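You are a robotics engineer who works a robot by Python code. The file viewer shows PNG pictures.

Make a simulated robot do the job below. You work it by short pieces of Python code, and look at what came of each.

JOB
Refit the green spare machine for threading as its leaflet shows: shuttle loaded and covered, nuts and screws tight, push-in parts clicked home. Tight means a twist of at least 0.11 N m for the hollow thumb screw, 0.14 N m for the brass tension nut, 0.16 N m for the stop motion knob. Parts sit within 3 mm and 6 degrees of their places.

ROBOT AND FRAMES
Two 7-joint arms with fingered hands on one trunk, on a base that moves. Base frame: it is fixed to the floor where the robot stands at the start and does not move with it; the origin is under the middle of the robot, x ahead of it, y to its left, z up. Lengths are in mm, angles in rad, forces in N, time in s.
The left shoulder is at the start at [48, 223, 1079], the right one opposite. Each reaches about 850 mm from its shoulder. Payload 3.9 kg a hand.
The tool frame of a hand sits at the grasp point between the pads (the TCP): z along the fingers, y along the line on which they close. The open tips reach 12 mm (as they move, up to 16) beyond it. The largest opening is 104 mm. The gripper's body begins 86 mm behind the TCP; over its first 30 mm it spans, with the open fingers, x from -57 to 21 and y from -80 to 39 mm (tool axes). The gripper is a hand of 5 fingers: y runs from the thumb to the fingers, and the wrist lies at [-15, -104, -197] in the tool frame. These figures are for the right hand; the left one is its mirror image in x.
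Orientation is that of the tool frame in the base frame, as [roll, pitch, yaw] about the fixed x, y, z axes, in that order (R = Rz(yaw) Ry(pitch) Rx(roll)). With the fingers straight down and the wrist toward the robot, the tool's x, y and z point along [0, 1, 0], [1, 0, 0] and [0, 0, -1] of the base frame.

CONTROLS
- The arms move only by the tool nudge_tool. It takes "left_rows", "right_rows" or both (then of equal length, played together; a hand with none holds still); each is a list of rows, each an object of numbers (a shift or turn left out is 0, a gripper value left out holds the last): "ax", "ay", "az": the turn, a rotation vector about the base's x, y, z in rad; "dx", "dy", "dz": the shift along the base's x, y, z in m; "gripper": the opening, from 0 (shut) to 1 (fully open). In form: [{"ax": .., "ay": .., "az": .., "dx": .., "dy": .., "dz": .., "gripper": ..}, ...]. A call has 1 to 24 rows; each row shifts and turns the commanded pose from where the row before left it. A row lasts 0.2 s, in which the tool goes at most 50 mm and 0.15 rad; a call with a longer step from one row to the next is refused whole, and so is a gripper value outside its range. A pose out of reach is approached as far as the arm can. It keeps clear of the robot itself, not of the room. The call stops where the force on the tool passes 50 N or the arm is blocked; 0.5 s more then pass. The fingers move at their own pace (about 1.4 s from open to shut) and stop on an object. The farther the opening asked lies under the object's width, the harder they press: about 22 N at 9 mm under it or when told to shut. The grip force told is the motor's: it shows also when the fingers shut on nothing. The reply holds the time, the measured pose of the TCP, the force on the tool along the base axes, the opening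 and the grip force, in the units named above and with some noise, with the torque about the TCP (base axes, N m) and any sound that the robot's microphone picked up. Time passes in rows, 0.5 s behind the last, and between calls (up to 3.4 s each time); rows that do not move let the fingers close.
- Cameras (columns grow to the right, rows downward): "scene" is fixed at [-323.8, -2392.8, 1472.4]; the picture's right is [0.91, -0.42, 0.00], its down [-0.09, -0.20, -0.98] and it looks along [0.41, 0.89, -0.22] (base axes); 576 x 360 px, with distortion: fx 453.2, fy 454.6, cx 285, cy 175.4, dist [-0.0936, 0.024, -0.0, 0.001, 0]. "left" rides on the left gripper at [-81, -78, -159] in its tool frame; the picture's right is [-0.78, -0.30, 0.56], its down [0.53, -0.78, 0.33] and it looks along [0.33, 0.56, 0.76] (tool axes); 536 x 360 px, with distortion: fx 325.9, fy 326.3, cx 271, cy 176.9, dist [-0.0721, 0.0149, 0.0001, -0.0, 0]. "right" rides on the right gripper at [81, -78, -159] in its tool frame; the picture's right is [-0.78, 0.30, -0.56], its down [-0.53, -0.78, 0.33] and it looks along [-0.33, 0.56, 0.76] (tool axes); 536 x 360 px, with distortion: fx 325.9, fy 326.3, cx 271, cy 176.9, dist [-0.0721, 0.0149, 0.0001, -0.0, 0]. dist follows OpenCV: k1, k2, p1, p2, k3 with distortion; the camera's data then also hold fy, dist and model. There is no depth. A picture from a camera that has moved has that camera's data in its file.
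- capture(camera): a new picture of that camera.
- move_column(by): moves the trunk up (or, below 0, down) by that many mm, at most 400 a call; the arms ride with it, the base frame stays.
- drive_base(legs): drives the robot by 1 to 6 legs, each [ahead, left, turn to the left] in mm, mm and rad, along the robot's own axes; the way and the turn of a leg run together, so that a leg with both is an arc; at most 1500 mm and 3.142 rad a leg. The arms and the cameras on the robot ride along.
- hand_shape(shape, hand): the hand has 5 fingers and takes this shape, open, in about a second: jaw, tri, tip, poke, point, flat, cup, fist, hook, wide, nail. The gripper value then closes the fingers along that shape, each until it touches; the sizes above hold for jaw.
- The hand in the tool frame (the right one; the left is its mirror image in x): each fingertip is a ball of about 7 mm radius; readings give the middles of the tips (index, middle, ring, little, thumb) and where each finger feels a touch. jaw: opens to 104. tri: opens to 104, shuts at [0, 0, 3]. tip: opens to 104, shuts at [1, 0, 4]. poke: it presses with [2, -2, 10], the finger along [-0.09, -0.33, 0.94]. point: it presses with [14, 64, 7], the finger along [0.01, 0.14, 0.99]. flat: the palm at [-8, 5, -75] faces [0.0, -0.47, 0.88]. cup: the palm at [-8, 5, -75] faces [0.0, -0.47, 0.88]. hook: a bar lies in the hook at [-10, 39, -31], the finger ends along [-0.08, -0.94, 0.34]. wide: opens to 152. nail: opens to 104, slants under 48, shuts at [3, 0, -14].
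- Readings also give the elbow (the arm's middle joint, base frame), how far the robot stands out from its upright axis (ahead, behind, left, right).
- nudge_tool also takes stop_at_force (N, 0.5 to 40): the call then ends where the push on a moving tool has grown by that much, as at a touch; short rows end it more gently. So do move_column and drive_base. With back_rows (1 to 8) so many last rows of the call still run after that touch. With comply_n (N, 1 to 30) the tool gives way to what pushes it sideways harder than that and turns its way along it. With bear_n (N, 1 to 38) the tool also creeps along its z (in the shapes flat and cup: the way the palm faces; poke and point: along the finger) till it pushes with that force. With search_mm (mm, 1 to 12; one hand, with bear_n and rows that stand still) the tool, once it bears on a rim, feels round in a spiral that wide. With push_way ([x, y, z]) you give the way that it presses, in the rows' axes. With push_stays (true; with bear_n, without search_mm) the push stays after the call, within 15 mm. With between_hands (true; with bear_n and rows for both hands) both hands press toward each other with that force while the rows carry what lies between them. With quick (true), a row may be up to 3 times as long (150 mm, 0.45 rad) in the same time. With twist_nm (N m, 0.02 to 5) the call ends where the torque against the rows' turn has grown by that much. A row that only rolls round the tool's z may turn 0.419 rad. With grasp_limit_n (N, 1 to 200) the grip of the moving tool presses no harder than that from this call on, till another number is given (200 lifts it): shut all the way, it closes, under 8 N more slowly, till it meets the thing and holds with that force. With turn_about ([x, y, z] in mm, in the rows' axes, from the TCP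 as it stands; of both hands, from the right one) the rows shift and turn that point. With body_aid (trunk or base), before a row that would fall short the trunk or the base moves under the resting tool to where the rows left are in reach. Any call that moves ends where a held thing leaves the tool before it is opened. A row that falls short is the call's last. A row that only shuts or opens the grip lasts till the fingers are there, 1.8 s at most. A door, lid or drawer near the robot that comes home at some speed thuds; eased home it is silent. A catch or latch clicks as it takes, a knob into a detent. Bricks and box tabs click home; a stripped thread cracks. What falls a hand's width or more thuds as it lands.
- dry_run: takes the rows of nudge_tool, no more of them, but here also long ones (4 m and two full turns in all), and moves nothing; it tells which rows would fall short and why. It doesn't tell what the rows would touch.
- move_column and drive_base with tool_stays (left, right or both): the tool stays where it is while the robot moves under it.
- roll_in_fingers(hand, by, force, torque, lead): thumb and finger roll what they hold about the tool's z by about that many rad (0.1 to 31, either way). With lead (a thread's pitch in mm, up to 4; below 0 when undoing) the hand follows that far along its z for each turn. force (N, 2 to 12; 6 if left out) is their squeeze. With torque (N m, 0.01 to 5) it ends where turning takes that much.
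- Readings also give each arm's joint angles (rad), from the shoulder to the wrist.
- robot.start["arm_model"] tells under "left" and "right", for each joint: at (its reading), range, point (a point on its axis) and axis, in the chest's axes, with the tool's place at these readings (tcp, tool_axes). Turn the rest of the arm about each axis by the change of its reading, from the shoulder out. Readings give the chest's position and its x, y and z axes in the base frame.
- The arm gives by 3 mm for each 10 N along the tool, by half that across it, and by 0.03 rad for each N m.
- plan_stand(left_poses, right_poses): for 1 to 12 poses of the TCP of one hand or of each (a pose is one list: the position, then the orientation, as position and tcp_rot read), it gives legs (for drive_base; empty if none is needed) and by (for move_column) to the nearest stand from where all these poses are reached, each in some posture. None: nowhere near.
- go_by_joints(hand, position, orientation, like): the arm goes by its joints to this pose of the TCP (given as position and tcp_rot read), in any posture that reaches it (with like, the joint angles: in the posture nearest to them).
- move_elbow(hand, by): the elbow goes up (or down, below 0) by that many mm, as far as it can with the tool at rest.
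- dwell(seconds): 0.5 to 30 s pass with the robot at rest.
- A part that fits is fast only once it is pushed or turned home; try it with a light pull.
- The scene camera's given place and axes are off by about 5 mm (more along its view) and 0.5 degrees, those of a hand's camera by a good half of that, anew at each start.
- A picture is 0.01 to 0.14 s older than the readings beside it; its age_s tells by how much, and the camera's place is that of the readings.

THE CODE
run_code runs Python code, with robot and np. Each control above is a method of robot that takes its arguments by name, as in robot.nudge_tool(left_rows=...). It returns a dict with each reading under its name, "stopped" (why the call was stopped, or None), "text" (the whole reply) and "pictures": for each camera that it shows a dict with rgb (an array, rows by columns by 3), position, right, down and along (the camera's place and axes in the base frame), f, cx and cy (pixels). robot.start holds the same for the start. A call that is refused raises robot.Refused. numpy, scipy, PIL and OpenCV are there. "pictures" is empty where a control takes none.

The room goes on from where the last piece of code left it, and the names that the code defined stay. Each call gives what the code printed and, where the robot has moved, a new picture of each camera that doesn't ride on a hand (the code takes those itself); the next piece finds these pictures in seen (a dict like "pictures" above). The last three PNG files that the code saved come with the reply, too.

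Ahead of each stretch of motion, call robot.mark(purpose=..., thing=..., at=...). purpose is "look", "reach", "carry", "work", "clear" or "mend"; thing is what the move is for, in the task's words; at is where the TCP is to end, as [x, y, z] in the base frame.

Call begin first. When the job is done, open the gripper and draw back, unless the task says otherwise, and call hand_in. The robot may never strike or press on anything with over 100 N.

Request:
begin()

```text
The code runs in /workdir/runs/start0.
clock: 0.0
left_position: [546.3, -5.0, 1174.3]
left_tcp_rot: [-3.139, -0.004, 1.57]
left_wrist_force: [0.1, -0.2, -0.7]
left_ft_torque: [-0.02, 0.01, -0.02]
left_grip_width: 103.2
left_gripper_force: 0.1
left_shape: jaw
left_fingertips: [[-5.8, 57.9, 2.8], [10.6, 59.4, 4.2], [28.3, 59.8, 0.4], [42.3, 56.9, -18.7], [0.2, -58.3, 1.4]]
left_joint angles: [1.937, 0.038, -0.862, 1.248, 0.897, -2.012, 0.899]
left_elbow: [364.1, 220.2, 1166.5]
right_position: [367.8, -288.1, 1165.3]
right_tcp_rot: [-3.139, -0.002, 1.571]
right_wrist_force: [-0.8, 0.2, -0.1]
right_ft_torque: [0.02, 0.04, 0.01]
right_grip_width: 103.4
right_gripper_force: 0.1
right_shape: jaw
right_fingertips: [[5.9, 58.2, 2.9], [-11.1, 59.6, 3.5], [-27.8, 59.2, -0.5], [-43.0, 56.7, -18.5], [-1.2, -59.2, 2.2]]
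right_joint angles: [2.079, 1.091, -0.899, 2.035, -1.487, 2.012, -2.22]
right_elbow: [198.3, -505.5, 1152.3]
trunk travel left (down, up): [-200.0, 191.0]
robot x, y, heading: [1.0, -1.4, 0.005]
stands out: [623.0, 415.0, 295.0, 586.0]
chest position: [10.3, -2.4, 1083.0]
chest axes: [[0.9911, 0.0002, -0.1329], [0.0, 1.0, 0.0017], [0.1329, -0.0017, 0.9911]]
at 0 s; pictures: scene
```

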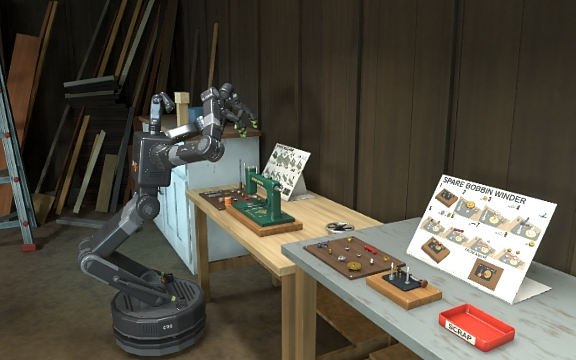

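```python
from PIL import Image
import json
def save(p,name,scale=1):
    im=Image.fromarray(p['rgb'].astype(np.uint8))
    if scale!=1: im=im.resize((int(im.width*scale),int(im.height*scale)),Image.LANCZOS)
    im.save(name)
print(robot.start.keys())
for c in ['scene','left','right']:
    r=robot.capture(camera=c)
    p=r['pictures'][c]
    print({k:v for k,v in p.items() if k!='rgb'})
    save(p,c+'.png',2)
print(robot.start['arm_model'])
print(r['text'])
```

```text
dict_keys(['stopped', 'text', 'clock', 'left_position', 'left_tcp_rot', 'left_wrist_force', 'left_ft_torque', 'left_grip_width', 'left_gripper_force', 'left_shape', 'left_fingertips', 'left_joint angles', 'left_elbow', 'right_position', 'right_tcp_rot', 'right_wrist_force', 'right_ft_torque', 'right_grip_width', 'right_gripper_force', 'right_shape', 'right_fingertips', 'right_joint angles', 'right_elbow', 'trunk travel left (down, up)', 'robot x, y, heading', 'stands out', 'chest position', 'chest axes', 'pictures', 'arm_model'])
{'position': array([ -323.8, -2392.8,  1472.4]), 'right': array([ 0.9077, -0.4196,  0.    ]), 'down': array([-0.092 , -0.199 , -0.9757]), 'along': array([ 0.4094,  0.8856, -0.2193]), 'f': 453.2, 'cx': 285.0, 'cy': 175.4, 'fy': 454.6, 'dist': array([-0.0936,  0.024 , -0.    ,  0.001 ,  0.    ]), 'model': 'radial', 'age_s': 0.124}
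{'position': array([ 469.3,  -86.8, 1333.9]), 'right': array([-0.296 , -0.7751, -0.5582]), 'down': array([-0.7766,  0.5355, -0.3318]), 'along': array([ 0.5562,  0.3352, -0.7605]), 'f': 325.9, 'cx': 271.0, 'cy': 176.9, 'fy': 326.3, 'dist': array([-0.0721,  0.0149,  0.0001, -0.    ,  0.    ]), 'model': 'radial', 'age_s': 0.108}
{'position': array([ 290.6, -208.3, 1325.8]), 'right': array([ 0.2962, -0.7764,  0.5563]), 'down': array([-0.7772, -0.5344, -0.3321]), 'along': array([ 0.5552, -0.334 , -0.7617]), 'f': 325.9, 'cx': 271.0, 'cy': 176.9, 'fy': 326.3, 'dist': array([-0.0721,  0.0149,  0.0001, -0.    ,  0.    ]), 'model': 'radial', 'age_s': 0.116}
{'left': {'at': [1.93679, 0.03857, -0.86254, 1.24843, 0.8964, -2.01202, 0.89954], 'range': [[-1.15192, 2.96706], [-0.40143, 2.56563], [-2.56563, 2.56563], [0.03491, 2.51327], [-2.86234, 2.86234], [-2.00713, 2.00713], [-3.00197, 3.00197]], 'point': [[38.2, 155.4, 0.2], [38.2, 224.9, 0.1], [129.9, 228.7, 35.4], [339.6, 222.5, 130.1], [368.2, 159.7, 200.8], [388.7, 14.4, 344.9], [427.3, 14.3, 305.7]], 'axis': [[-0.0002, -1.0, 0.0017], [-0.3593, 0.0016, 0.9332], [-0.9325, -0.039, -0.359], [0.2962, -0.6513, -0.6986], [-0.0994, 0.7065, -0.7007], [-0.557, -0.6231, -0.5491], [-0.7031, 0.0018, 0.7111]], 'slides': [False, False, False, False, False, False, False], 'tcp': [518.5, -1.1, 163.4], 'tool_axes': [[0.0003, 1.0, -0.0023], [0.991, 0.0, 0.1336], [0.1336, -0.0023, -0.991]]}, 'right': {'at': [2.07886, 1.09083, -0.89815, 2.03575, -1.48685, 2.01202, -2.22041], 'range': [[-1.15192, 2.96706], [-0.40143, 2.56563], [-2.56563, 2.56563], [0.03491, 2.51327], [-2.86234, 2.86234], [-2.00713, 2.00713], [-3.00197, 3.00197]], 'point': [[38.1, -151.7, 0.7], [38.1, -221.2, 0.8], [77.7, -308.4, 23.1], [176.1, -504.5, 92.7], [194.7, -447.2, 171.1], [213.0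, -298.9, 312.3], [251.7, -299.0, 273.2]], 'axis': [[-0.0002, -1.0, 0.0017], [0.4878, -0.0016, -0.8729], [0.4028, -0.8867, 0.2267], [-0.8641, -0.2868, 0.4136], [0.0891, 0.7216, 0.6865], [-0.5661, 0.6038, -0.5612], [0.703, -0.0019, -0.7112]], 'slides': [False, False, False, False, False, False, False], 'tcp': [342.8, -284.3, 130.7], 'tool_axes': [[0.0004, 1.0, -0.0023], [0.9911, -0.0001, 0.1335], [0.1335, -0.0024, -0.991]]}}
taken
at 0 s; pictures: scene.png, left.png, right.png
```

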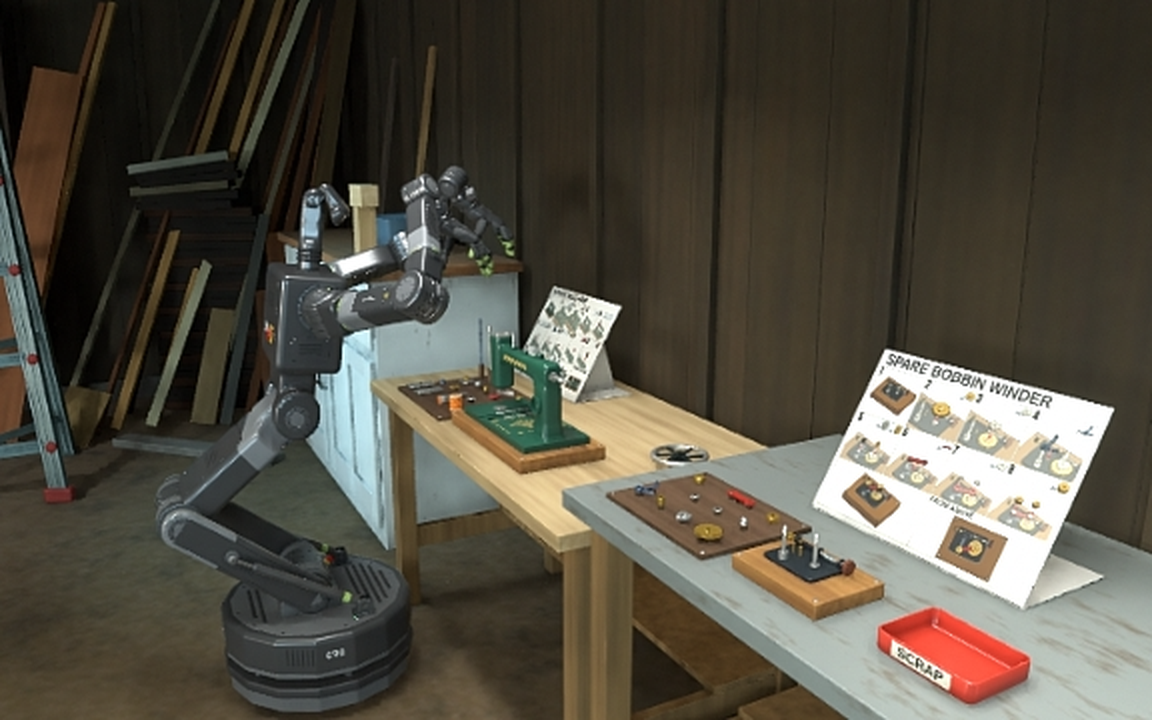

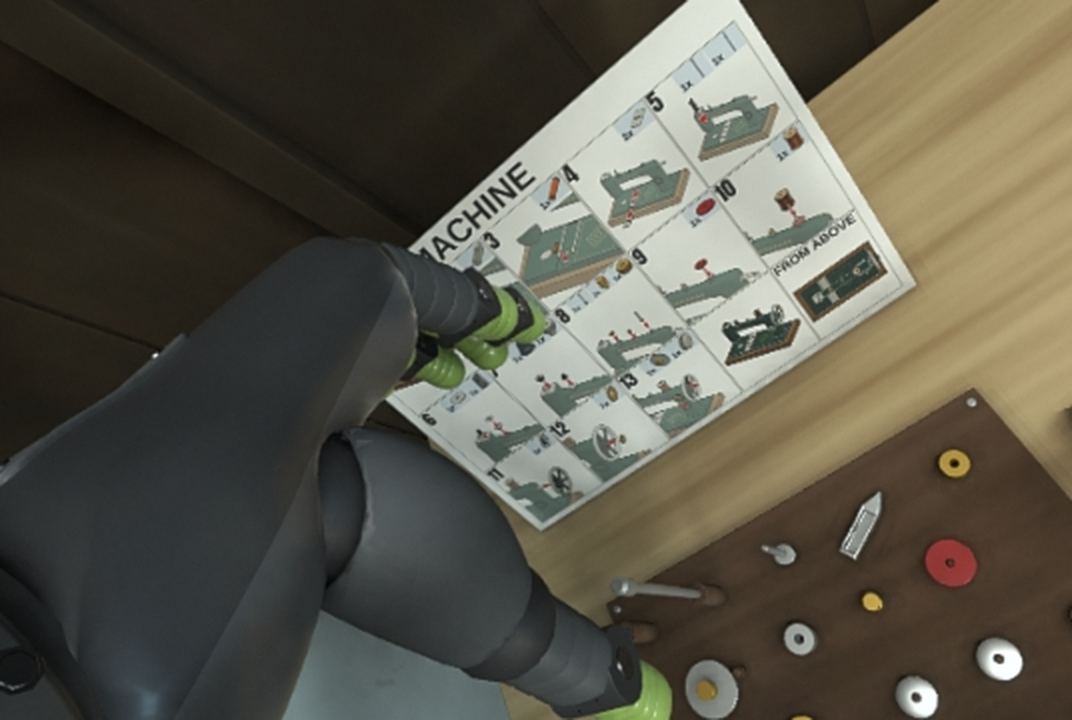

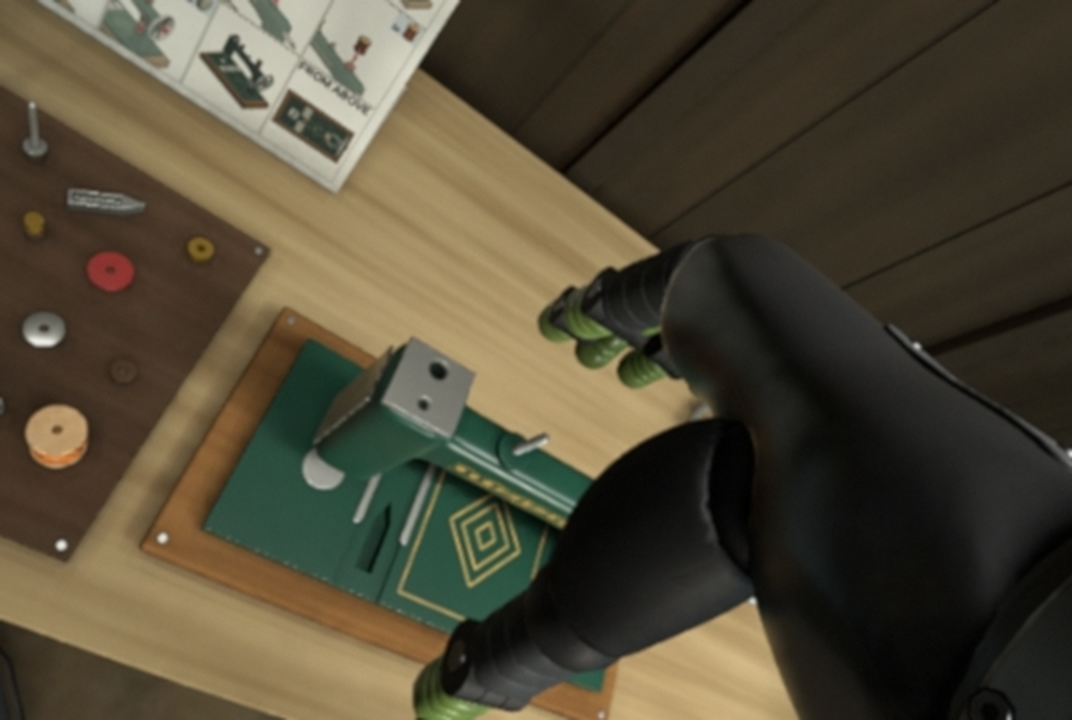

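```python
import cv2, pickle, os
from scipy.spatial.transform import Rotation as Rot
np.set_printoptions(precision=2,suppress=True,linewidth=160)
PICS={}
def cap(c,name=None,n=1):
    ims=[]
    for i in range(n):
        r=robot.capture(camera=c); p=r['pictures'][c]; ims.append(p['rgb'].astype(np.float32))
    p=dict(p); p['rgb']=np.mean(ims,0)
    p['cam']=c
    if c!='scene':
        if c+'_position' in r:
            p['tcp']=np.array(r[c+'_position']); p['rot']=np.array(r[c+'_tcp_rot'])
    if name: PICS[name]=p
    return p
def K(p): return np.array([[p['f'],0,p['cx']],[0,p['fy'],p['cy']],[0,0,1.]])
def Rc(p): return np.array([p['right'],p['down'],p['along']],float)
def proj(p,X):
    X=np.atleast_2d(np.array(X,float)); c=(X-p['position'])@Rc(p).T
    x=c[:,0]/c[:,2]; y=c[:,1]/c[:,2]; k1,k2,p1,p2,k3=p['dist']; r2=x*x+y*y
    d=1+k1*r2+k2*r2*r2+k3*r2**3
    xd=x*d+2*p1*x*y+p2*(r2+2*x*x); yd=y*d+p1*(r2+2*y*y)+2*p2*x*y
    return np.stack([p['f']*xd+p['cx'],p['fy']*yd+p['cy']],1)
def ray(p,uv):
    uv=np.array(uv,float).reshape(-1,1,2)
    n=cv2.undistortPointsIter(uv,K(p),np.array(p['dist'],float),None,None,(3,50,1e-9)).reshape(-1,2)
    d=np.c_[n,np.ones(len(n))]@Rc(p)
    return d/np.linalg.norm(d,axis=1,keepdims=True)
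def onz(p,uv,z):
    d=ray(p,uv); t=(z-p['position'][2])/d[:,2]
    return p['position']+d*t[:,None]
def tri(obs):
    A=np.zeros((3,3));b=np.zeros(3);L=[]
    for p,uv in obs:
        d=ray(p,uv)[0]; M=np.eye(3)-np.outer(d,d); A+=M; b+=M@p['position']; L.append((M,p['position']))
    X=np.linalg.solve(A,b)
    return X,[round(float(np.linalg.norm(M@(X-o))),2) for M,o in L]
def crop(p,box,scale,name,grid=0,gamma=1.0,pts=None):
    x0,y0,x1,y1=box
    im=np.clip(p['rgb'],0,255).astype(np.float32)
    if gamma!=1: im=255*(im/255)**gamma
    M=np.array([[scale,0,(0.5-x0)*scale-0.5],[0,scale,(0.5-y0)*scale-0.5]],float)
    out=cv2.warpAffine(im,M,(int((x1-x0)*scale),int((y1-y0)*scale)),flags=cv2.INTER_CUBIC)
    out=np.clip(out,0,255).astype(np.uint8).copy()
    if grid:
        for x in range(int(np.ceil(x0/grid))*grid,x1,grid):
            X=int((x-x0+0.5)*scale); cv2.line(out,(X,0),(X,8),(255,255,0),1); cv2.putText(out,str(x),(X-10,20),0,0.4,(255,255,0),1)
            for y in range(int(np.ceil(y0/grid))*grid,y1,grid):
                Y=int((y-y0+0.5)*scale); cv2.circle(out,(X,Y),1,(0,255,255),-1)
        for y in range(int(np.ceil(y0/grid))*grid,y1,grid):
            Y=int((y-y0+0.5)*scale); cv2.line(out,(0,Y),(8,Y),(255,255,0),1); cv2.putText(out,str(y),(10,Y+4),0,0.4,(255,255,0),1)
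    if pts is not None:
        for u,v in np.atleast_2d(pts):
            cv2.drawMarker(out,(int(round((u-x0+0.5)*scale-0.5)),int(round((v-y0+0.5)*scale-0.5))),(255,0,255),cv2.MARKER_CROSS,9,1)
    if name: Image.fromarray(out).save(name)
    return out
r=robot.capture(camera='left'); print(r.keys())
L0=cap('left','L0',8); R0=cap('right','R0',8); S0=cap('scene','S0',8)
crop(L0,(180,0,470,270),4,'a.png',grid=20)
crop(S0,(170,130,370,260),6,'b.png',grid=20)
crop(R0,(0,0,330,360),3,'c.png',grid=20)
```

```text
dict_keys(['stopped', 'text', 'taken', 'pictures'])
at 0 s; pictures: a.png, b.png, c.png
```

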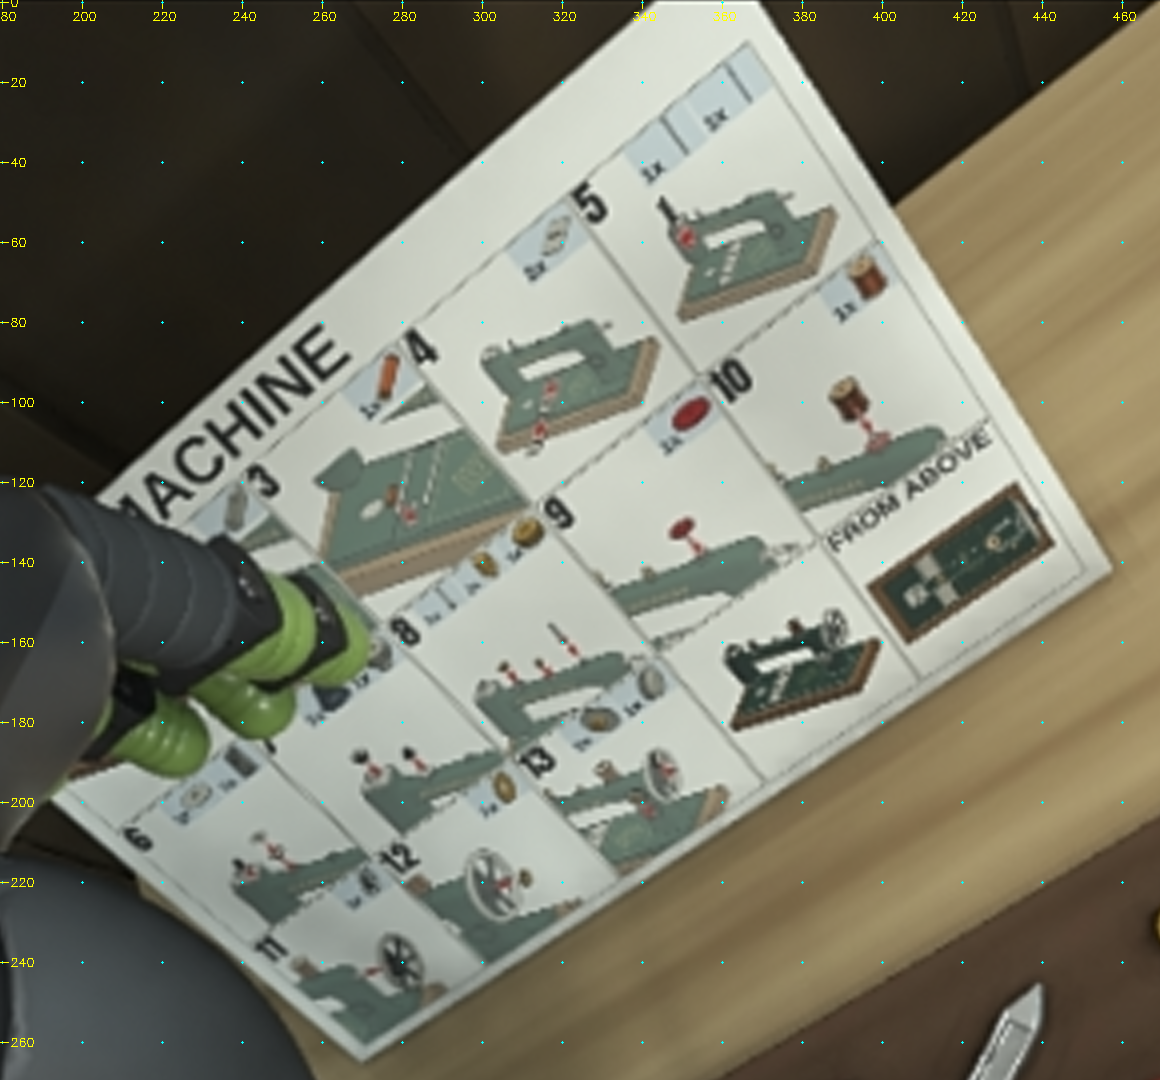

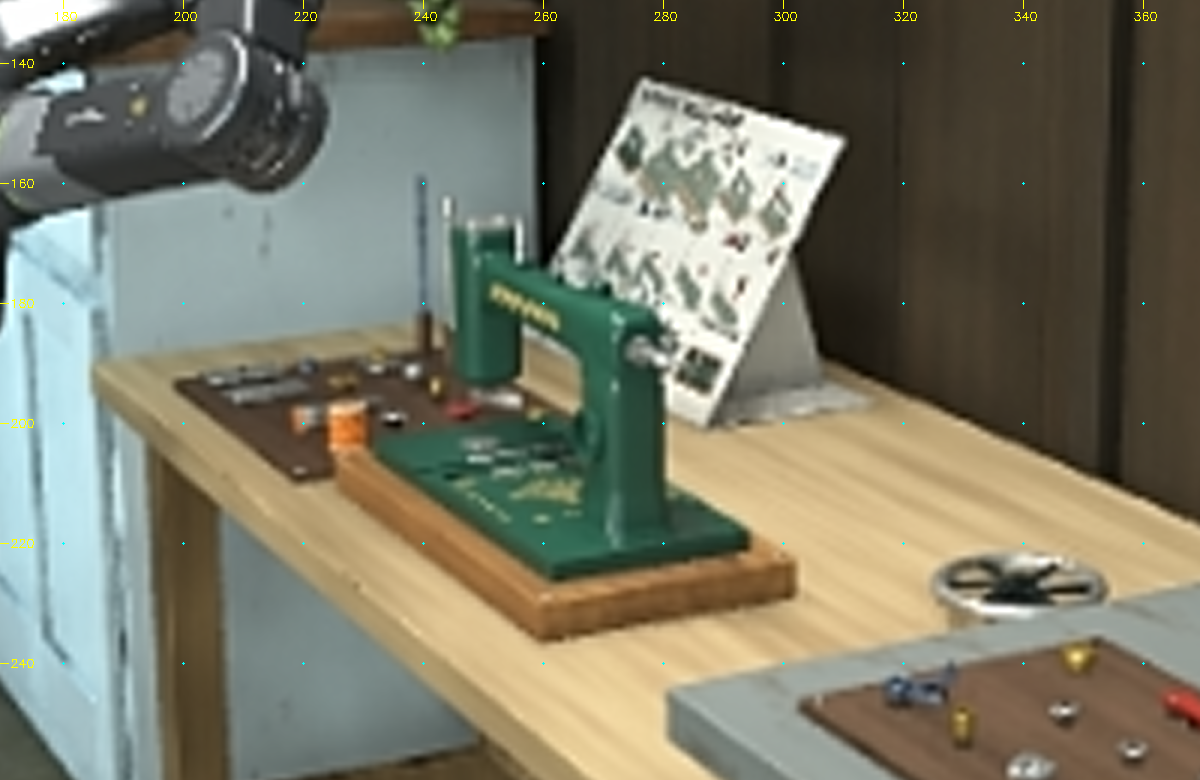

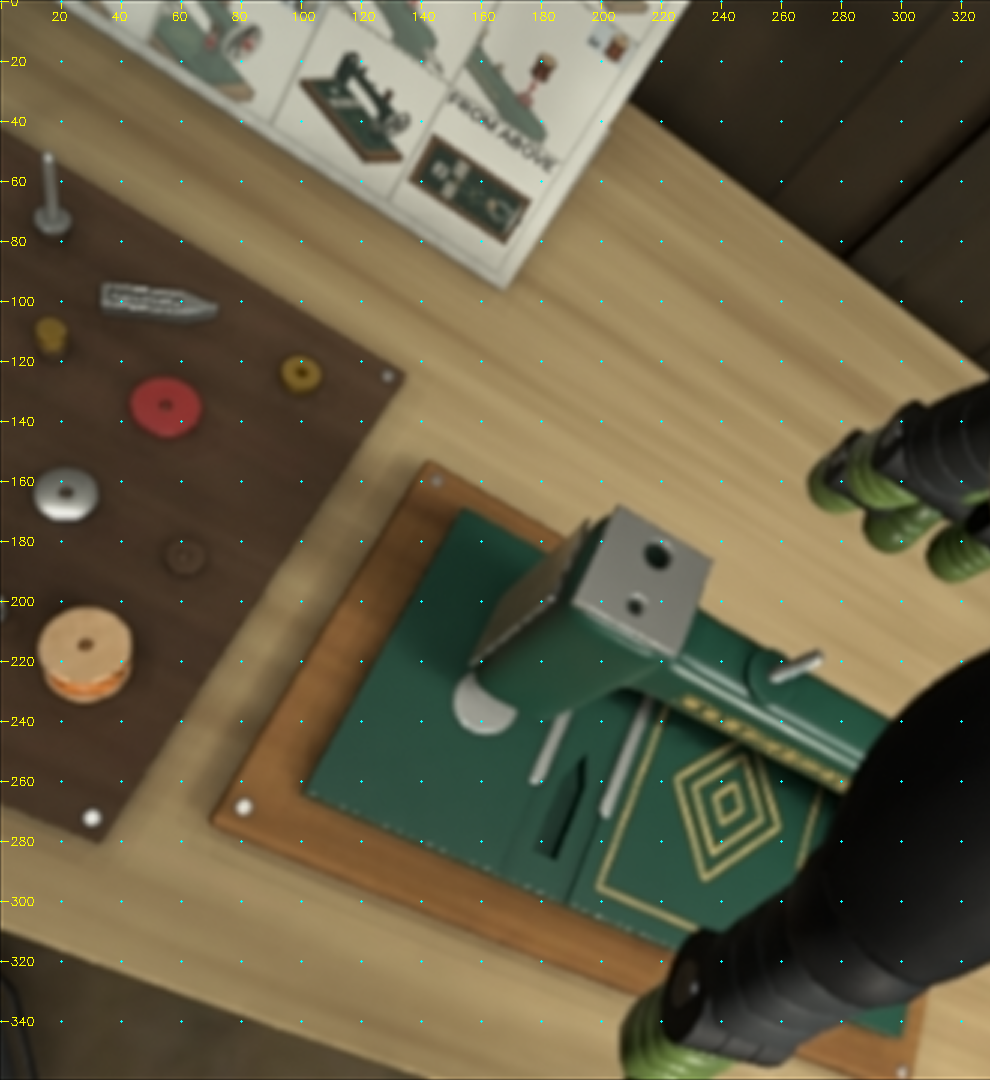

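```python
for n,a,b in [('felt',(475,281),(55,134.5)),('nut',(477,231.3),(100,123.5)),('rivet',(485.5,201),(129,125)),('leafc',(457.5,142.3),(168,96)),('disc',(499.5,329.3),(21.5,164)),('shuttletip',(439.5,245.5),(72,102))]:
    print(n,tri([(L0,a),(R0,b)]))
print('leaf BR',tri([(L0,(457.5,142.3)),(S0,(287.5,200.5))]))
print('head',tri([(R0,(226,218)),(S0,(249,167))]))
print('wood corner',tri([(R0,(70.5,273)),(S0,(225.5,205))]))
for uv in [(259,229),(301.5,222)]: print(onz(S0,uv,830))
print(onz(S0,(339.5,226),850))
crop(L0,(280,180,536,360),4.5,'a.png',grid=20)
```

```text
felt (array([514.98, -79.86, 791.24]), [3.24, 3.24])
nut (array([ 572.81, -119.69,  791.66]), [3.44, 3.44])
rivet (array([ 608.63, -155.78,  777.79]), [3.32, 3.32])
leafc (array([ 716.86, -179.19,  772.  ]), [2.87, 2.87])
disc (array([450.18, -73.03, 790.59]), [3.28, 3.28])
shuttletip (array([580.15, -64.6 , 788.27]), [3.17, 3.17])
leaf BR (array([ 714.98, -180.11,  779.59]), [0.48, 0.48])
head (array([ 438.56, -312.  , 1017.58]), [2.17, 2.17])
wood corner (array([ 345.37, -209.37,  806.51]), [0.97, 0.97])
[[ 341.29 -691.04  830.  ]]
[[ 547.09 -683.54  830.  ]]
[[ 640.7  -851.09  850.  ]]
at 0 s; pictures: a.png
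```

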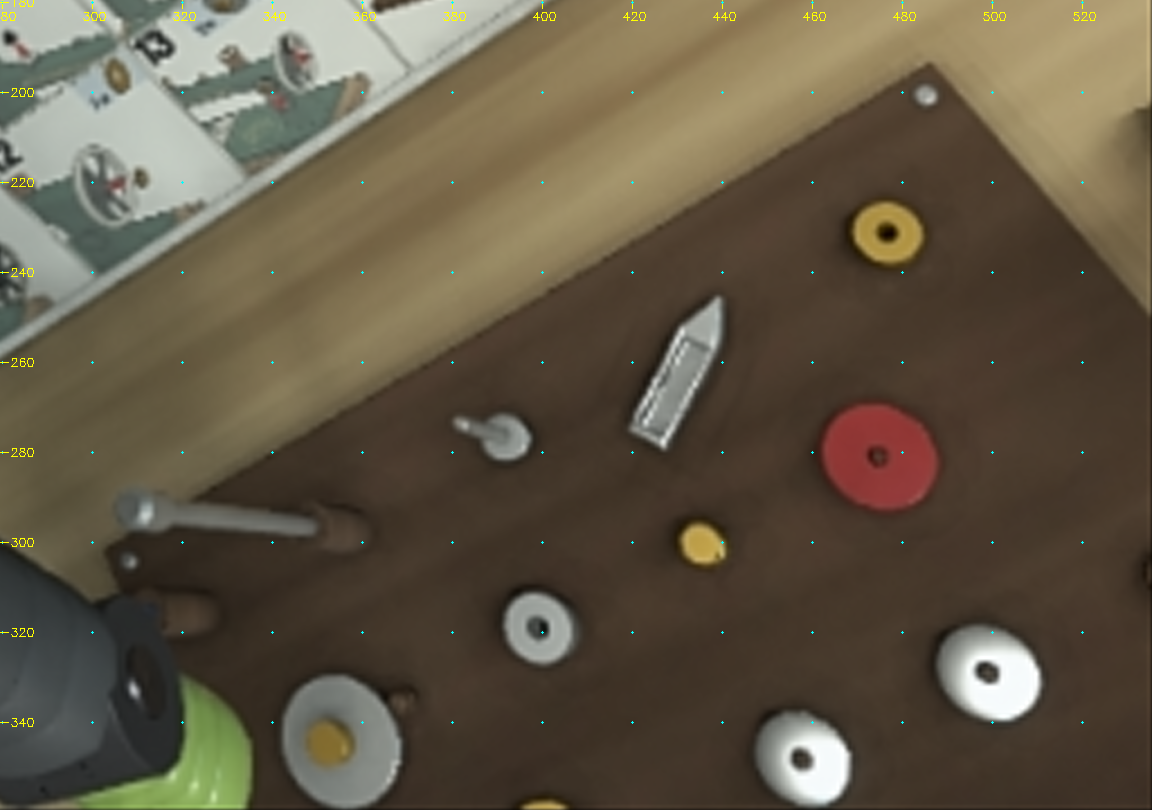

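```python
print('TR',tri([(L0,(363.5,-9)),(S0,(310.5,152.5))]))
BR=onz(L0,(457.5,142.3),777)[0]; BL=onz(L0,(270,264.5),777)[0]; print(BR,BL,np.linalg.norm(BR-BL))
print(onz(L0,[(486,193.5),(302.5,302)],780))
print(onz(R0,[(134.5,124.5),(32.5,280.5)],780))
print(onz(S0,[(198.5,192.5),(219,209.5),(185,191),(281.5,248)],780))
print(onz(R0,[(142,153.5),(70.5,273)],806), onz(S0,[(259.5,229),(301.5,222),(225.5,205)],806))
print(onz(S0,[(339.5,226)],800),onz(S0,[(339.5,226)],820))
AM=robot.start['arm_model']
def fk(side,q,chest_p,chest_ax):
    m=AM[side]; T=np.eye(4); pts=[]
    for i in range(7):
        a=np.array(m['axis'][i]); a=a/np.linalg.norm(a); pt=np.array(m['point'][i])
        pts.append((T@np.r_[pt,1])[:3])
        Ri=Rot.from_rotvec(a*(q[i]-m['at'][i])).as_matrix()
        Ti=np.eye(4); Ti[:3,:3]=Ri; Ti[:3,3]=pt-Ri@pt; T=T@Ti
    p=(T@np.r_[m['tcp'],1])[:3]; R=T[:3,:3]@np.array(m['tool_axes']).T
    C=np.array(chest_ax).T
    return np.array(chest_p)+C@p, C@R, np.array(chest_p)+np.array(pts)@C.T
st=robot.start
for s in ['left','right']:
    print(fk(s,st[s+'_joint angles'],st['chest position'],st['chest axes']))
import inspect
print([a for a in dir(robot) if not a.startswith('_')])
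```

```text
TR (array([ 856.72, -172.89, 1035.26]), [5.3, 5.3])
[ 716.63 -180.71  777.  ] [697.46 229.68 777.  ] 410.8404480680001
[[ 619.59 -165.3   780.  ]
 [ 602.08  187.33  780.  ]]
[[ 612.06 -160.32  780.  ]
 [ 320.47 -173.64  780.  ]]
[[ 303.22  198.18  780.  ]
 [ 314.67 -188.24  780.  ]
 [ 236.97  267.32  780.  ]
 [ 390.96 -812.52  780.  ]]
[[ 557.43 -199.81  806.  ]
 [ 346.37 -209.62  806.  ]] [[ 368.14 -628.38  806.  ]
 [ 579.62 -619.69  806.  ]
 [ 344.86 -207.76  806.  ]]
[[ 718.19 -727.24  800.  ]] [[ 687.19 -776.78  820.  ]]
(array([ 545.7 ,   -3.97, 1176.16]), array([[ 0.,  1.,  0.],
       [ 1., -0., -0.],
       [-0.,  0., -1.]]), array([[  48.19,  153.01, 1078.39],
       [  48.17,  222.51, 1078.4 ],
       [ 143.75,  226.21, 1101.23],
       [ 364.15,  219.77, 1167.26],
       [ 401.87,  156.87, 1233.45],
       [ 441.29,   11.38, 1373.37],
       [ 474.32,   11.3 , 1329.37]]))
(array([ 367.57, -287.  , 1166.43]), array([[ 0.,  1., -0.],
       [ 1., -0., -0.],
       [-0., -0., -1.]]), array([[  48.15, -154.09, 1078.37],
       [  48.17, -223.59, 1078.35],
       [  90.36, -310.83, 1095.04],
       [ 197.11, -507.05, 1150.61],
       [ 226.07, -449.92, 1225.93],
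       [ 263.19, -301.92, 1363.71],
       [ 296.32, -301.96, 1319.79]]))
['Refused', 'start']
at 0 s; pictures: none, as the robot has not moved
```

```python
CAMT={'left':dict(pos=np.array([-81,-78,-159.]),R=np.array([[-0.78,-0.30,0.56],[0.53,-0.78,0.33],[0.33,0.56,0.76]])),
      'right':dict(pos=np.array([81,-78,-159.]),R=np.array([[-0.78,0.30,-0.56],[-0.53,-0.78,0.33],[-0.33,0.56,0.76]]))}
def rpy2R(r): return Rot.from_euler('xyz',r).as_matrix()
def R2rpy(R): return Rot.from_matrix(R).as_euler('xyz')
for s,p in [('left',L0),('right',R0)]:
    R=rpy2R(st[s+'_tcp_rot']); t=np.array(st[s+'_position'])
    print(R.T@(p['position']-t)); print(np.round(Rc(p)@R,4).tolist())
    CAMT[s]=dict(pos=R.T@(p['position']-t),R=Rc(p)@R)
def simcam(side,t,R):
    p=dict(L0 if side=='left' else R0); c=CAMT[side]
    p['position']=np.array(t)+R@c['pos']; A=c['R']@R.T
    p['right'],p['down'],p['along']=A
    return p
RD=np.array([[0,1,0],[1,0,0],[0,0,-1.]])
def Rz(a): return Rot.from_euler('z',a,degrees=True).as_matrix()
def Ry(a): return Rot.from_euler('y',a,degrees=True).as_matrix()
def Rx(a): return Rot.from_euler('x',a,degrees=True).as_matrix()
LF_O=BL; LF_U=BR-BL; LF_V=np.array([857,-173,1035])-BR
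def simleaf(t,R):
    p=simcam('left',t,R); im=np.clip(L0['rgb'],0,255).astype(np.uint8).copy()
    for u in np.linspace(0,1,6):
        q=proj(p,[LF_O+u*LF_U+v*LF_V for v in np.linspace(0,0.88,10)]); cv2.polylines(im,[q.astype(np.int32)],False,(255,0,0),1)
    for v in np.linspace(0,0.88,4):
        q=proj(p,[LF_O+u*LF_U+v*LF_V for u in np.linspace(0,1,10)]); cv2.polylines(im,[q.astype(np.int32)],False,(255,0,0),1)
    return im
ims=[]
for t,R in [((660,190,1000),Ry(-35)@RD),((660,40,1000),Ry(-35)@RD),((640,140,1000),Rz(-10)@Ry(-35)@RD),((680,180,970),Rz(10)@Ry(-40)@RD)]:
    ims.append(simleaf(t,R))
Image.fromarray(np.vstack([np.hstack(ims[:2]),np.hstack(ims[2:])])).save('a.png')
n=np.cross(LF_U,LF_V); n/=np.linalg.norm(n); print(n,(np.array([660,190,1000])-BL)@n)
```

```text
[ -81.22  -77.35 -159.73]
[[-0.7776, -0.2939, 0.5559], [0.5335, -0.7762, 0.336], [0.3326, 0.5579, 0.7604]]
[  80.14  -77.6  -160.14]
[[-0.7753, 0.2946, -0.5586], [-0.5349, -0.7764, 0.333], [-0.3356, 0.5571, 0.7596]]
[-0.88 -0.04  0.48] 141.1822521004637
at 0 s; pictures: a.png
```

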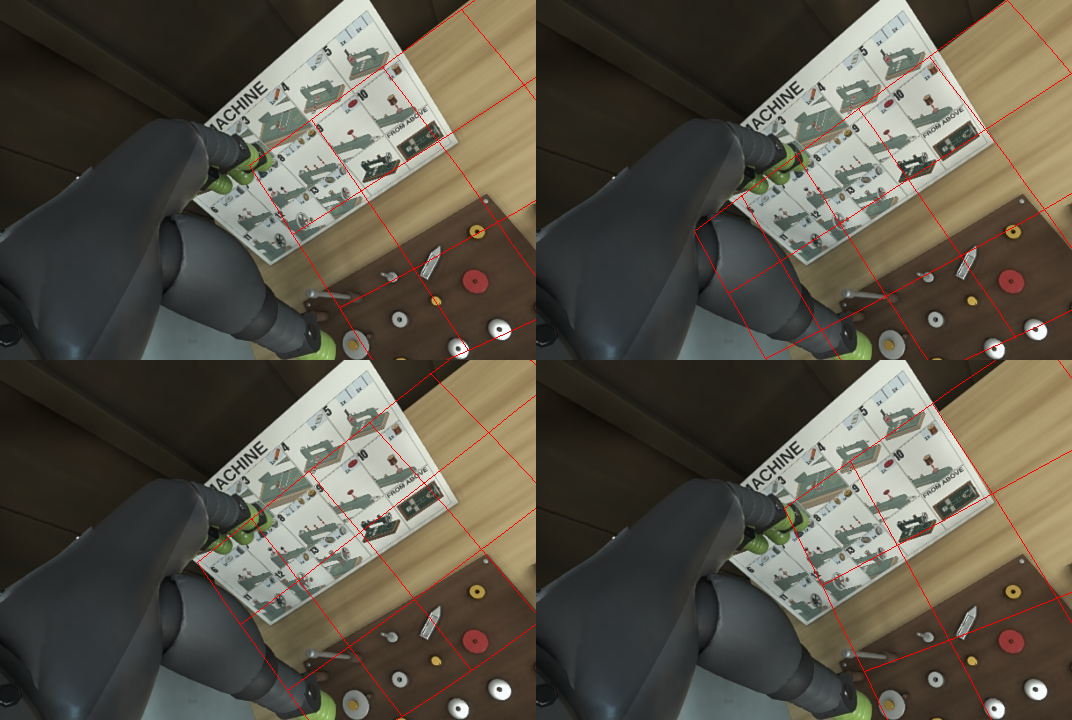

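```python
print(tri([(L0,(311.5,292.5)),(S0,(244,162.5))]))
print(onz(L0,[(356,297.5),(322,316)],782))
for y in [120,150,170]:
    d=ray(S0,(239.7,158.5))[0]; t=(y-S0['position'][1])/d[1]; print(S0['position']+t*d)
def rows_path(p0,R0_,way,vmax=45,amax=0.14,g=None):
    # way: list of (p,R[,grip]); returns rows
    rows=[]; p=np.array(p0,float); R=R0_
    for w in way:
        p1=np.array(w[0],float); R1=w[1] if len(w)>1 and w[1] is not None else R
        rv=Rot.from_matrix(R1@R.T).as_rotvec(); d=p1-p
        v=w[3] if len(w)>3 else vmax
        n=max(1,int(np.ceil(max(np.linalg.norm(d)/v,np.linalg.norm(rv)/amax))))
        for i in range(n):
            r=dict(dx=d[0]/n/1000,dy=d[1]/n/1000,dz=d[2]/n/1000,ax=rv[0]/n,ay=rv[1]/n,az=rv[2]/n)
            r={k:float(x) for k,x in r.items()}
            if len(w)>2 and w[2] is not None: r['gripper']=float(w[2])
            rows.append(r)
        p=p1;R=R1
    return rows
ST=dict(robot.start)
def pose(side): return np.array(ST[side+'_position']),rpy2R(ST[side+'_tcp_rot'])
p,R=pose('left')
rows=rows_path(p,R,[((670,210,1010),Ry(-25)@RD)])
r=robot.dry_run(left_rows=rows); print(r['text'])
ims=[]
for t,R in [((670,210,1010),Ry(-25)@RD),((670,40,1010),Ry(-25)@RD),((690,220,990),Ry(-25)@RD),((700,60,1000),Ry(-25)@RD)]:
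    ims.append(simleaf(t,R))
Image.fromarray(np.vstack([np.hstack(ims[:2]),np.hstack(ims[2:])])).save('a.png')
```

```text
(array([559.43,  82.59, 962.19]), [4.44, 4.44])
[[569.05  90.04 782.  ]
 [565.63 159.92 782.  ]]
[541.48 120.   980.64]
[551.81 150.   974.77]
[558.7  170.   970.86]
every row is in reach
left fingertips at the last pose, as now bent (base frame): [[724.0, 205.0, 1033.0], [725.0, 222.0, 1033.0], [724.0, 239.0, 1037.0], [714.0, 254.0, 1053.0], [617.0, 211.0, 984.0]]
at 0 s; pictures: scene, a.png
```

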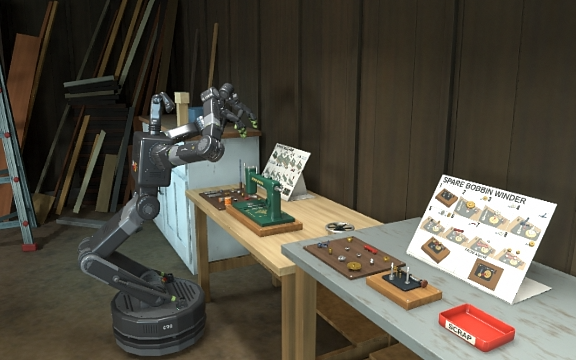

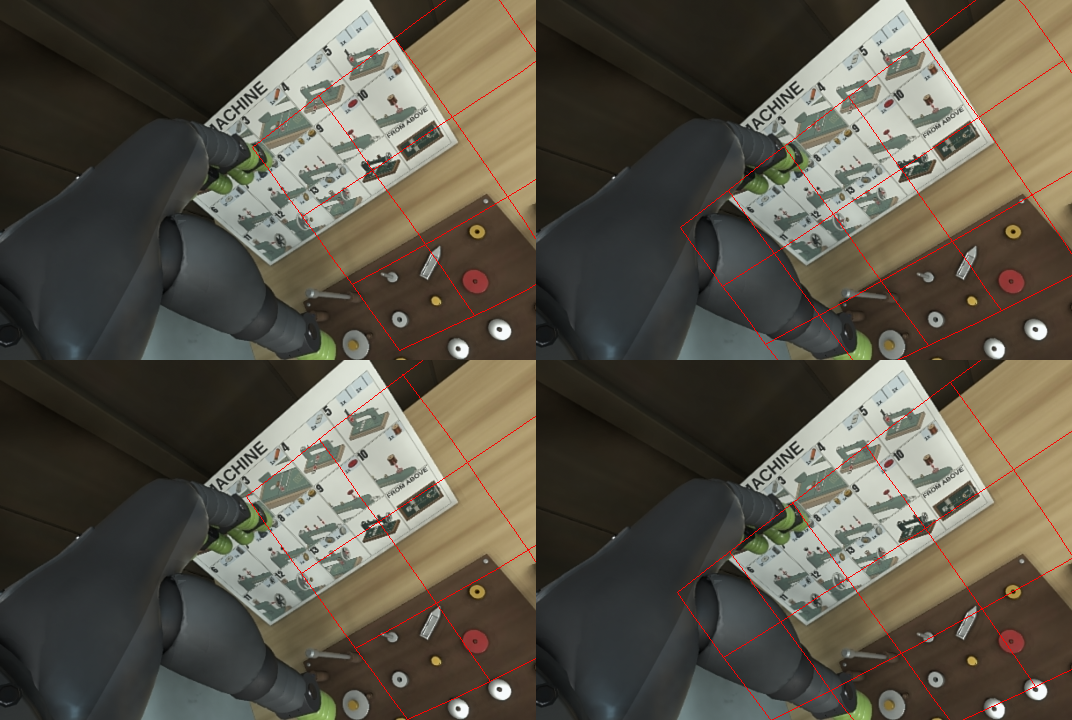

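```python
LOG=[]
def upd(r,show=True,sides=('left','right')):
    for k,v in r.items():
        if k not in('pictures','text'): ST[k]=v
    LOG.append(r['text'])
    if show:
        print('t',r.get('clock'),'stopped:',r.get('stopped'))
        for s in sides:
            print(' ',s,r.get(s+'_position'),r.get(s+'_tcp_rot'),'F',r.get(s+'_wrist_force'),'T',r.get(s+'_ft_torque'),'w',r.get(s+'_grip_width'),'gf',r.get(s+'_gripper_force'))
    return r
def cap(c,name=None,n=6):
    ims=[]
    for i in range(n):
        r=robot.capture(camera=c); p=r['pictures'][c]; ims.append(p['rgb'].astype(np.float32))
    p=dict(p); p['rgb']=np.mean(ims,0); p['cam']=c
    if c!='scene': p['tcp'],p['R']=pose(c)
    if name: PICS[name]=p
    return p
L0['tcp'],L0['R']=pose('left'); R0['tcp'],R0['R']=pose('right')
p,R=pose('left')
robot.mark(purpose='look',thing='leaflet',at=[712,215,1002])
rows=rows_path(p,R,[((670,150,1070),Ry(-16)@RD),((712,215,1002),Ry(-22)@RD)])
r=upd(robot.nudge_tool(left_rows=rows)); print(r['text'])
L1=cap('left','L1',8)
def rect(p,O,U,V,w,h,name=None,gamma=1):
    uu,vv=np.meshgrid(np.linspace(0,1,w),np.linspace(1,0,h))
    X=O+uu.reshape(-1,1)*U+vv.reshape(-1,1)*V
    q=proj(p,X).astype(np.float32).reshape(h,w,2)
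    im=p['rgb'].astype(np.float32)
    if gamma!=1: im=255*(np.clip(im,0,255)/255)**gamma
    out=np.clip(cv2.remap(im,q[...,0],q[...,1],cv2.INTER_CUBIC),0,255).astype(np.uint8)
    if name: Image.fromarray(out).save(name)
    return out
save(L1,'a.png',2)
rect(L1,LF_O,LF_U*0.7,LF_V*0.95,1400,1360,'b.png');
```

```text
t 2.8 stopped: None
  left [712.6, 215.9, 1004.2] [2.752, 0.001, 1.568] F [-0.1, 0.6, 0.1] T [0.0, 0.02, -0.04] w 103.6 gf 0.0
  right [368.9, -287.5, 1165.8] [-3.139, -0.002, 1.571] F [0.7, -0.7, -0.9] T [0.0, -0.02, -0.01] w 103.4 gf 0.1
clock: 2.8
left_position: [712.6, 215.9, 1004.2]
left_tcp_rot: [2.752, 0.001, 1.568]
left_wrist_force: [-0.1, 0.6, 0.1]
left_ft_torque: [0.0, 0.02, -0.04]
left_grip_width: 103.6
left_gripper_force: 0.0
left_shape: jaw
left_fingertips: [[-5.8, 57.9, 2.8], [10.6, 59.4, 4.2], [28.3, 59.8, 0.4], [42.3, 56.9, -18.7], [0.2, -58.3, 1.4]]
left_joint angles: [1.536, 0.651, -1.075, 1.457, 0.696, -1.148, 0.757]
left_elbow: [319.0, 408.4, 1043.3]
right_position: [368.9, -287.5, 1165.8]
right_tcp_rot: [-3.139, -0.002, 1.571]
right_wrist_force: [0.7, -0.7, -0.9]
right_ft_torque: [0.0, -0.02, -0.01]
right_grip_width: 103.4
right_gripper_force: 0.1
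right_shape: jaw
right_fingertips: [[5.9, 58.2, 2.9], [-11.1, 59.6, 3.5], [-27.8, 59.2, -0.5], [-43.0, 56.7, -18.5], [-1.2, -59.2, 2.2]]
right_joint angles: [2.08, 1.093, -0.897, 2.032, -1.485, 2.014, -2.224]
right_elbow: [195.3, -506.0, 1149.1]
left joints allow a turn about the tool's z of: [1.571, -1.92]
trunk travel left (down, up): [-200.0, 191.0]
robot x, y, heading: [1.0, -1.4, 0.005]
stands out: [780.0, 415.0, 486.0, 584.0]
chest position: [9.6, -0.8, 1082.4]
chest axes: [[0.991, 0.0001, -0.1338], [0.0, 1.0, 0.0005], [0.1338, -0.0005, 0.991]]
at 3 s; pictures: scene, a.png, b.png
```

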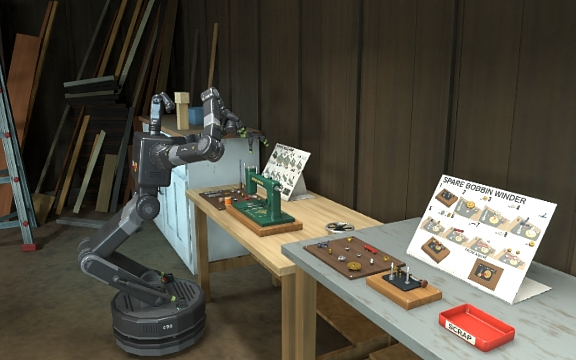

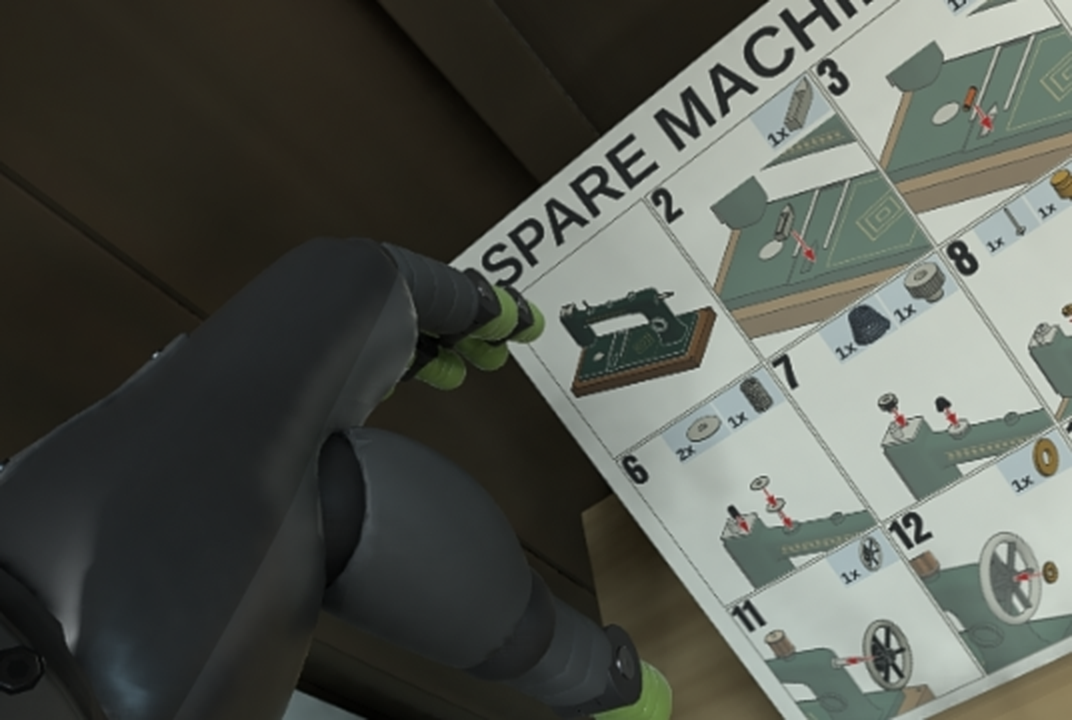

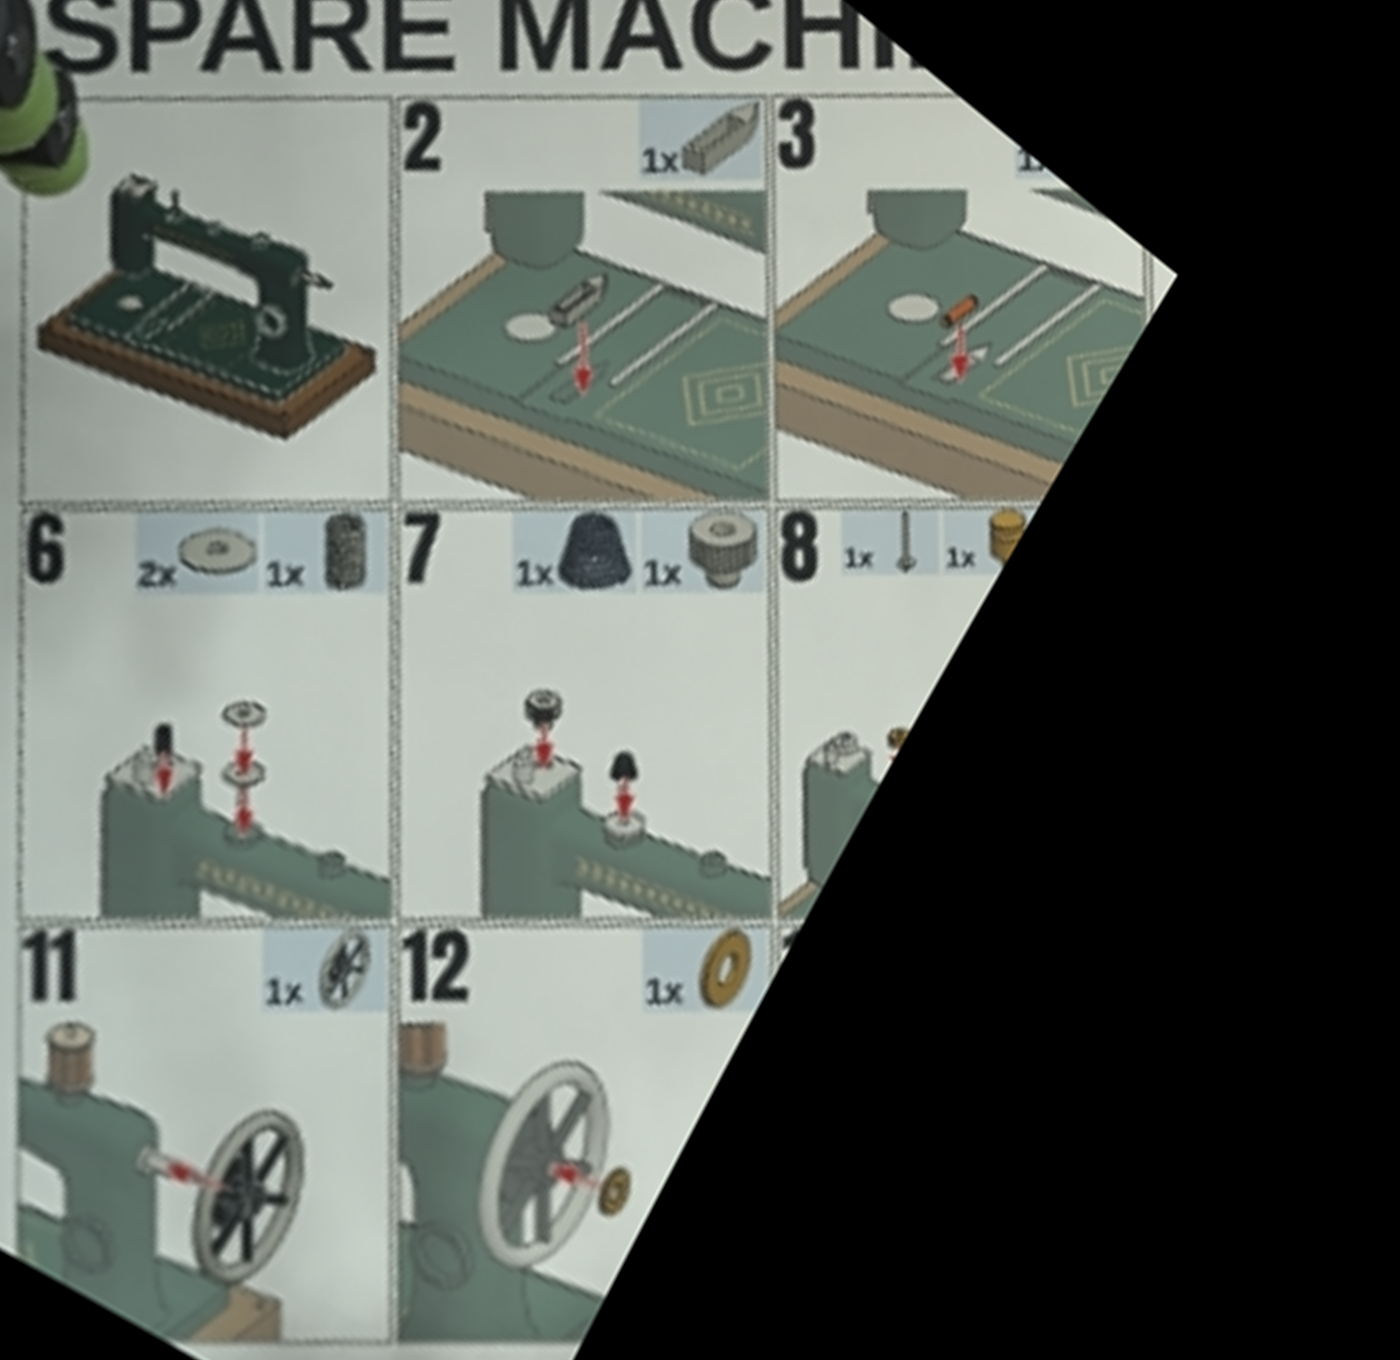

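```python
robot.mark(purpose='look',thing='leaflet',at=[722,20,998])
r=upd(robot.nudge_tool(left_rows=rows_path((712,215,1002),RD,[((722,20,998),RD)])))
L2=cap('left','L2',8)
save(L2,'a.png',2)
rect(L2,LF_O+LF_U*0.36,LF_U*0.66,LF_V*0.95,1320,1360,'b.png');
```

```text
t 4.3 stopped: None
  left [722.3, 19.7, 1000.8] [2.752, 0.001, 1.569] F [0.5, 0.7, -0.2] T [-0.02, -0.01, 0.04] w 103.6 gf 0.0
  right [368.2, -287.5, 1165.0] [-3.139, 0.0, 1.571] F [0.6, 0.1, -0.4] T [-0.02, 0.03, 0.04] w 103.4 gf 0.1
at 4 s; pictures: scene, a.png, b.png
```

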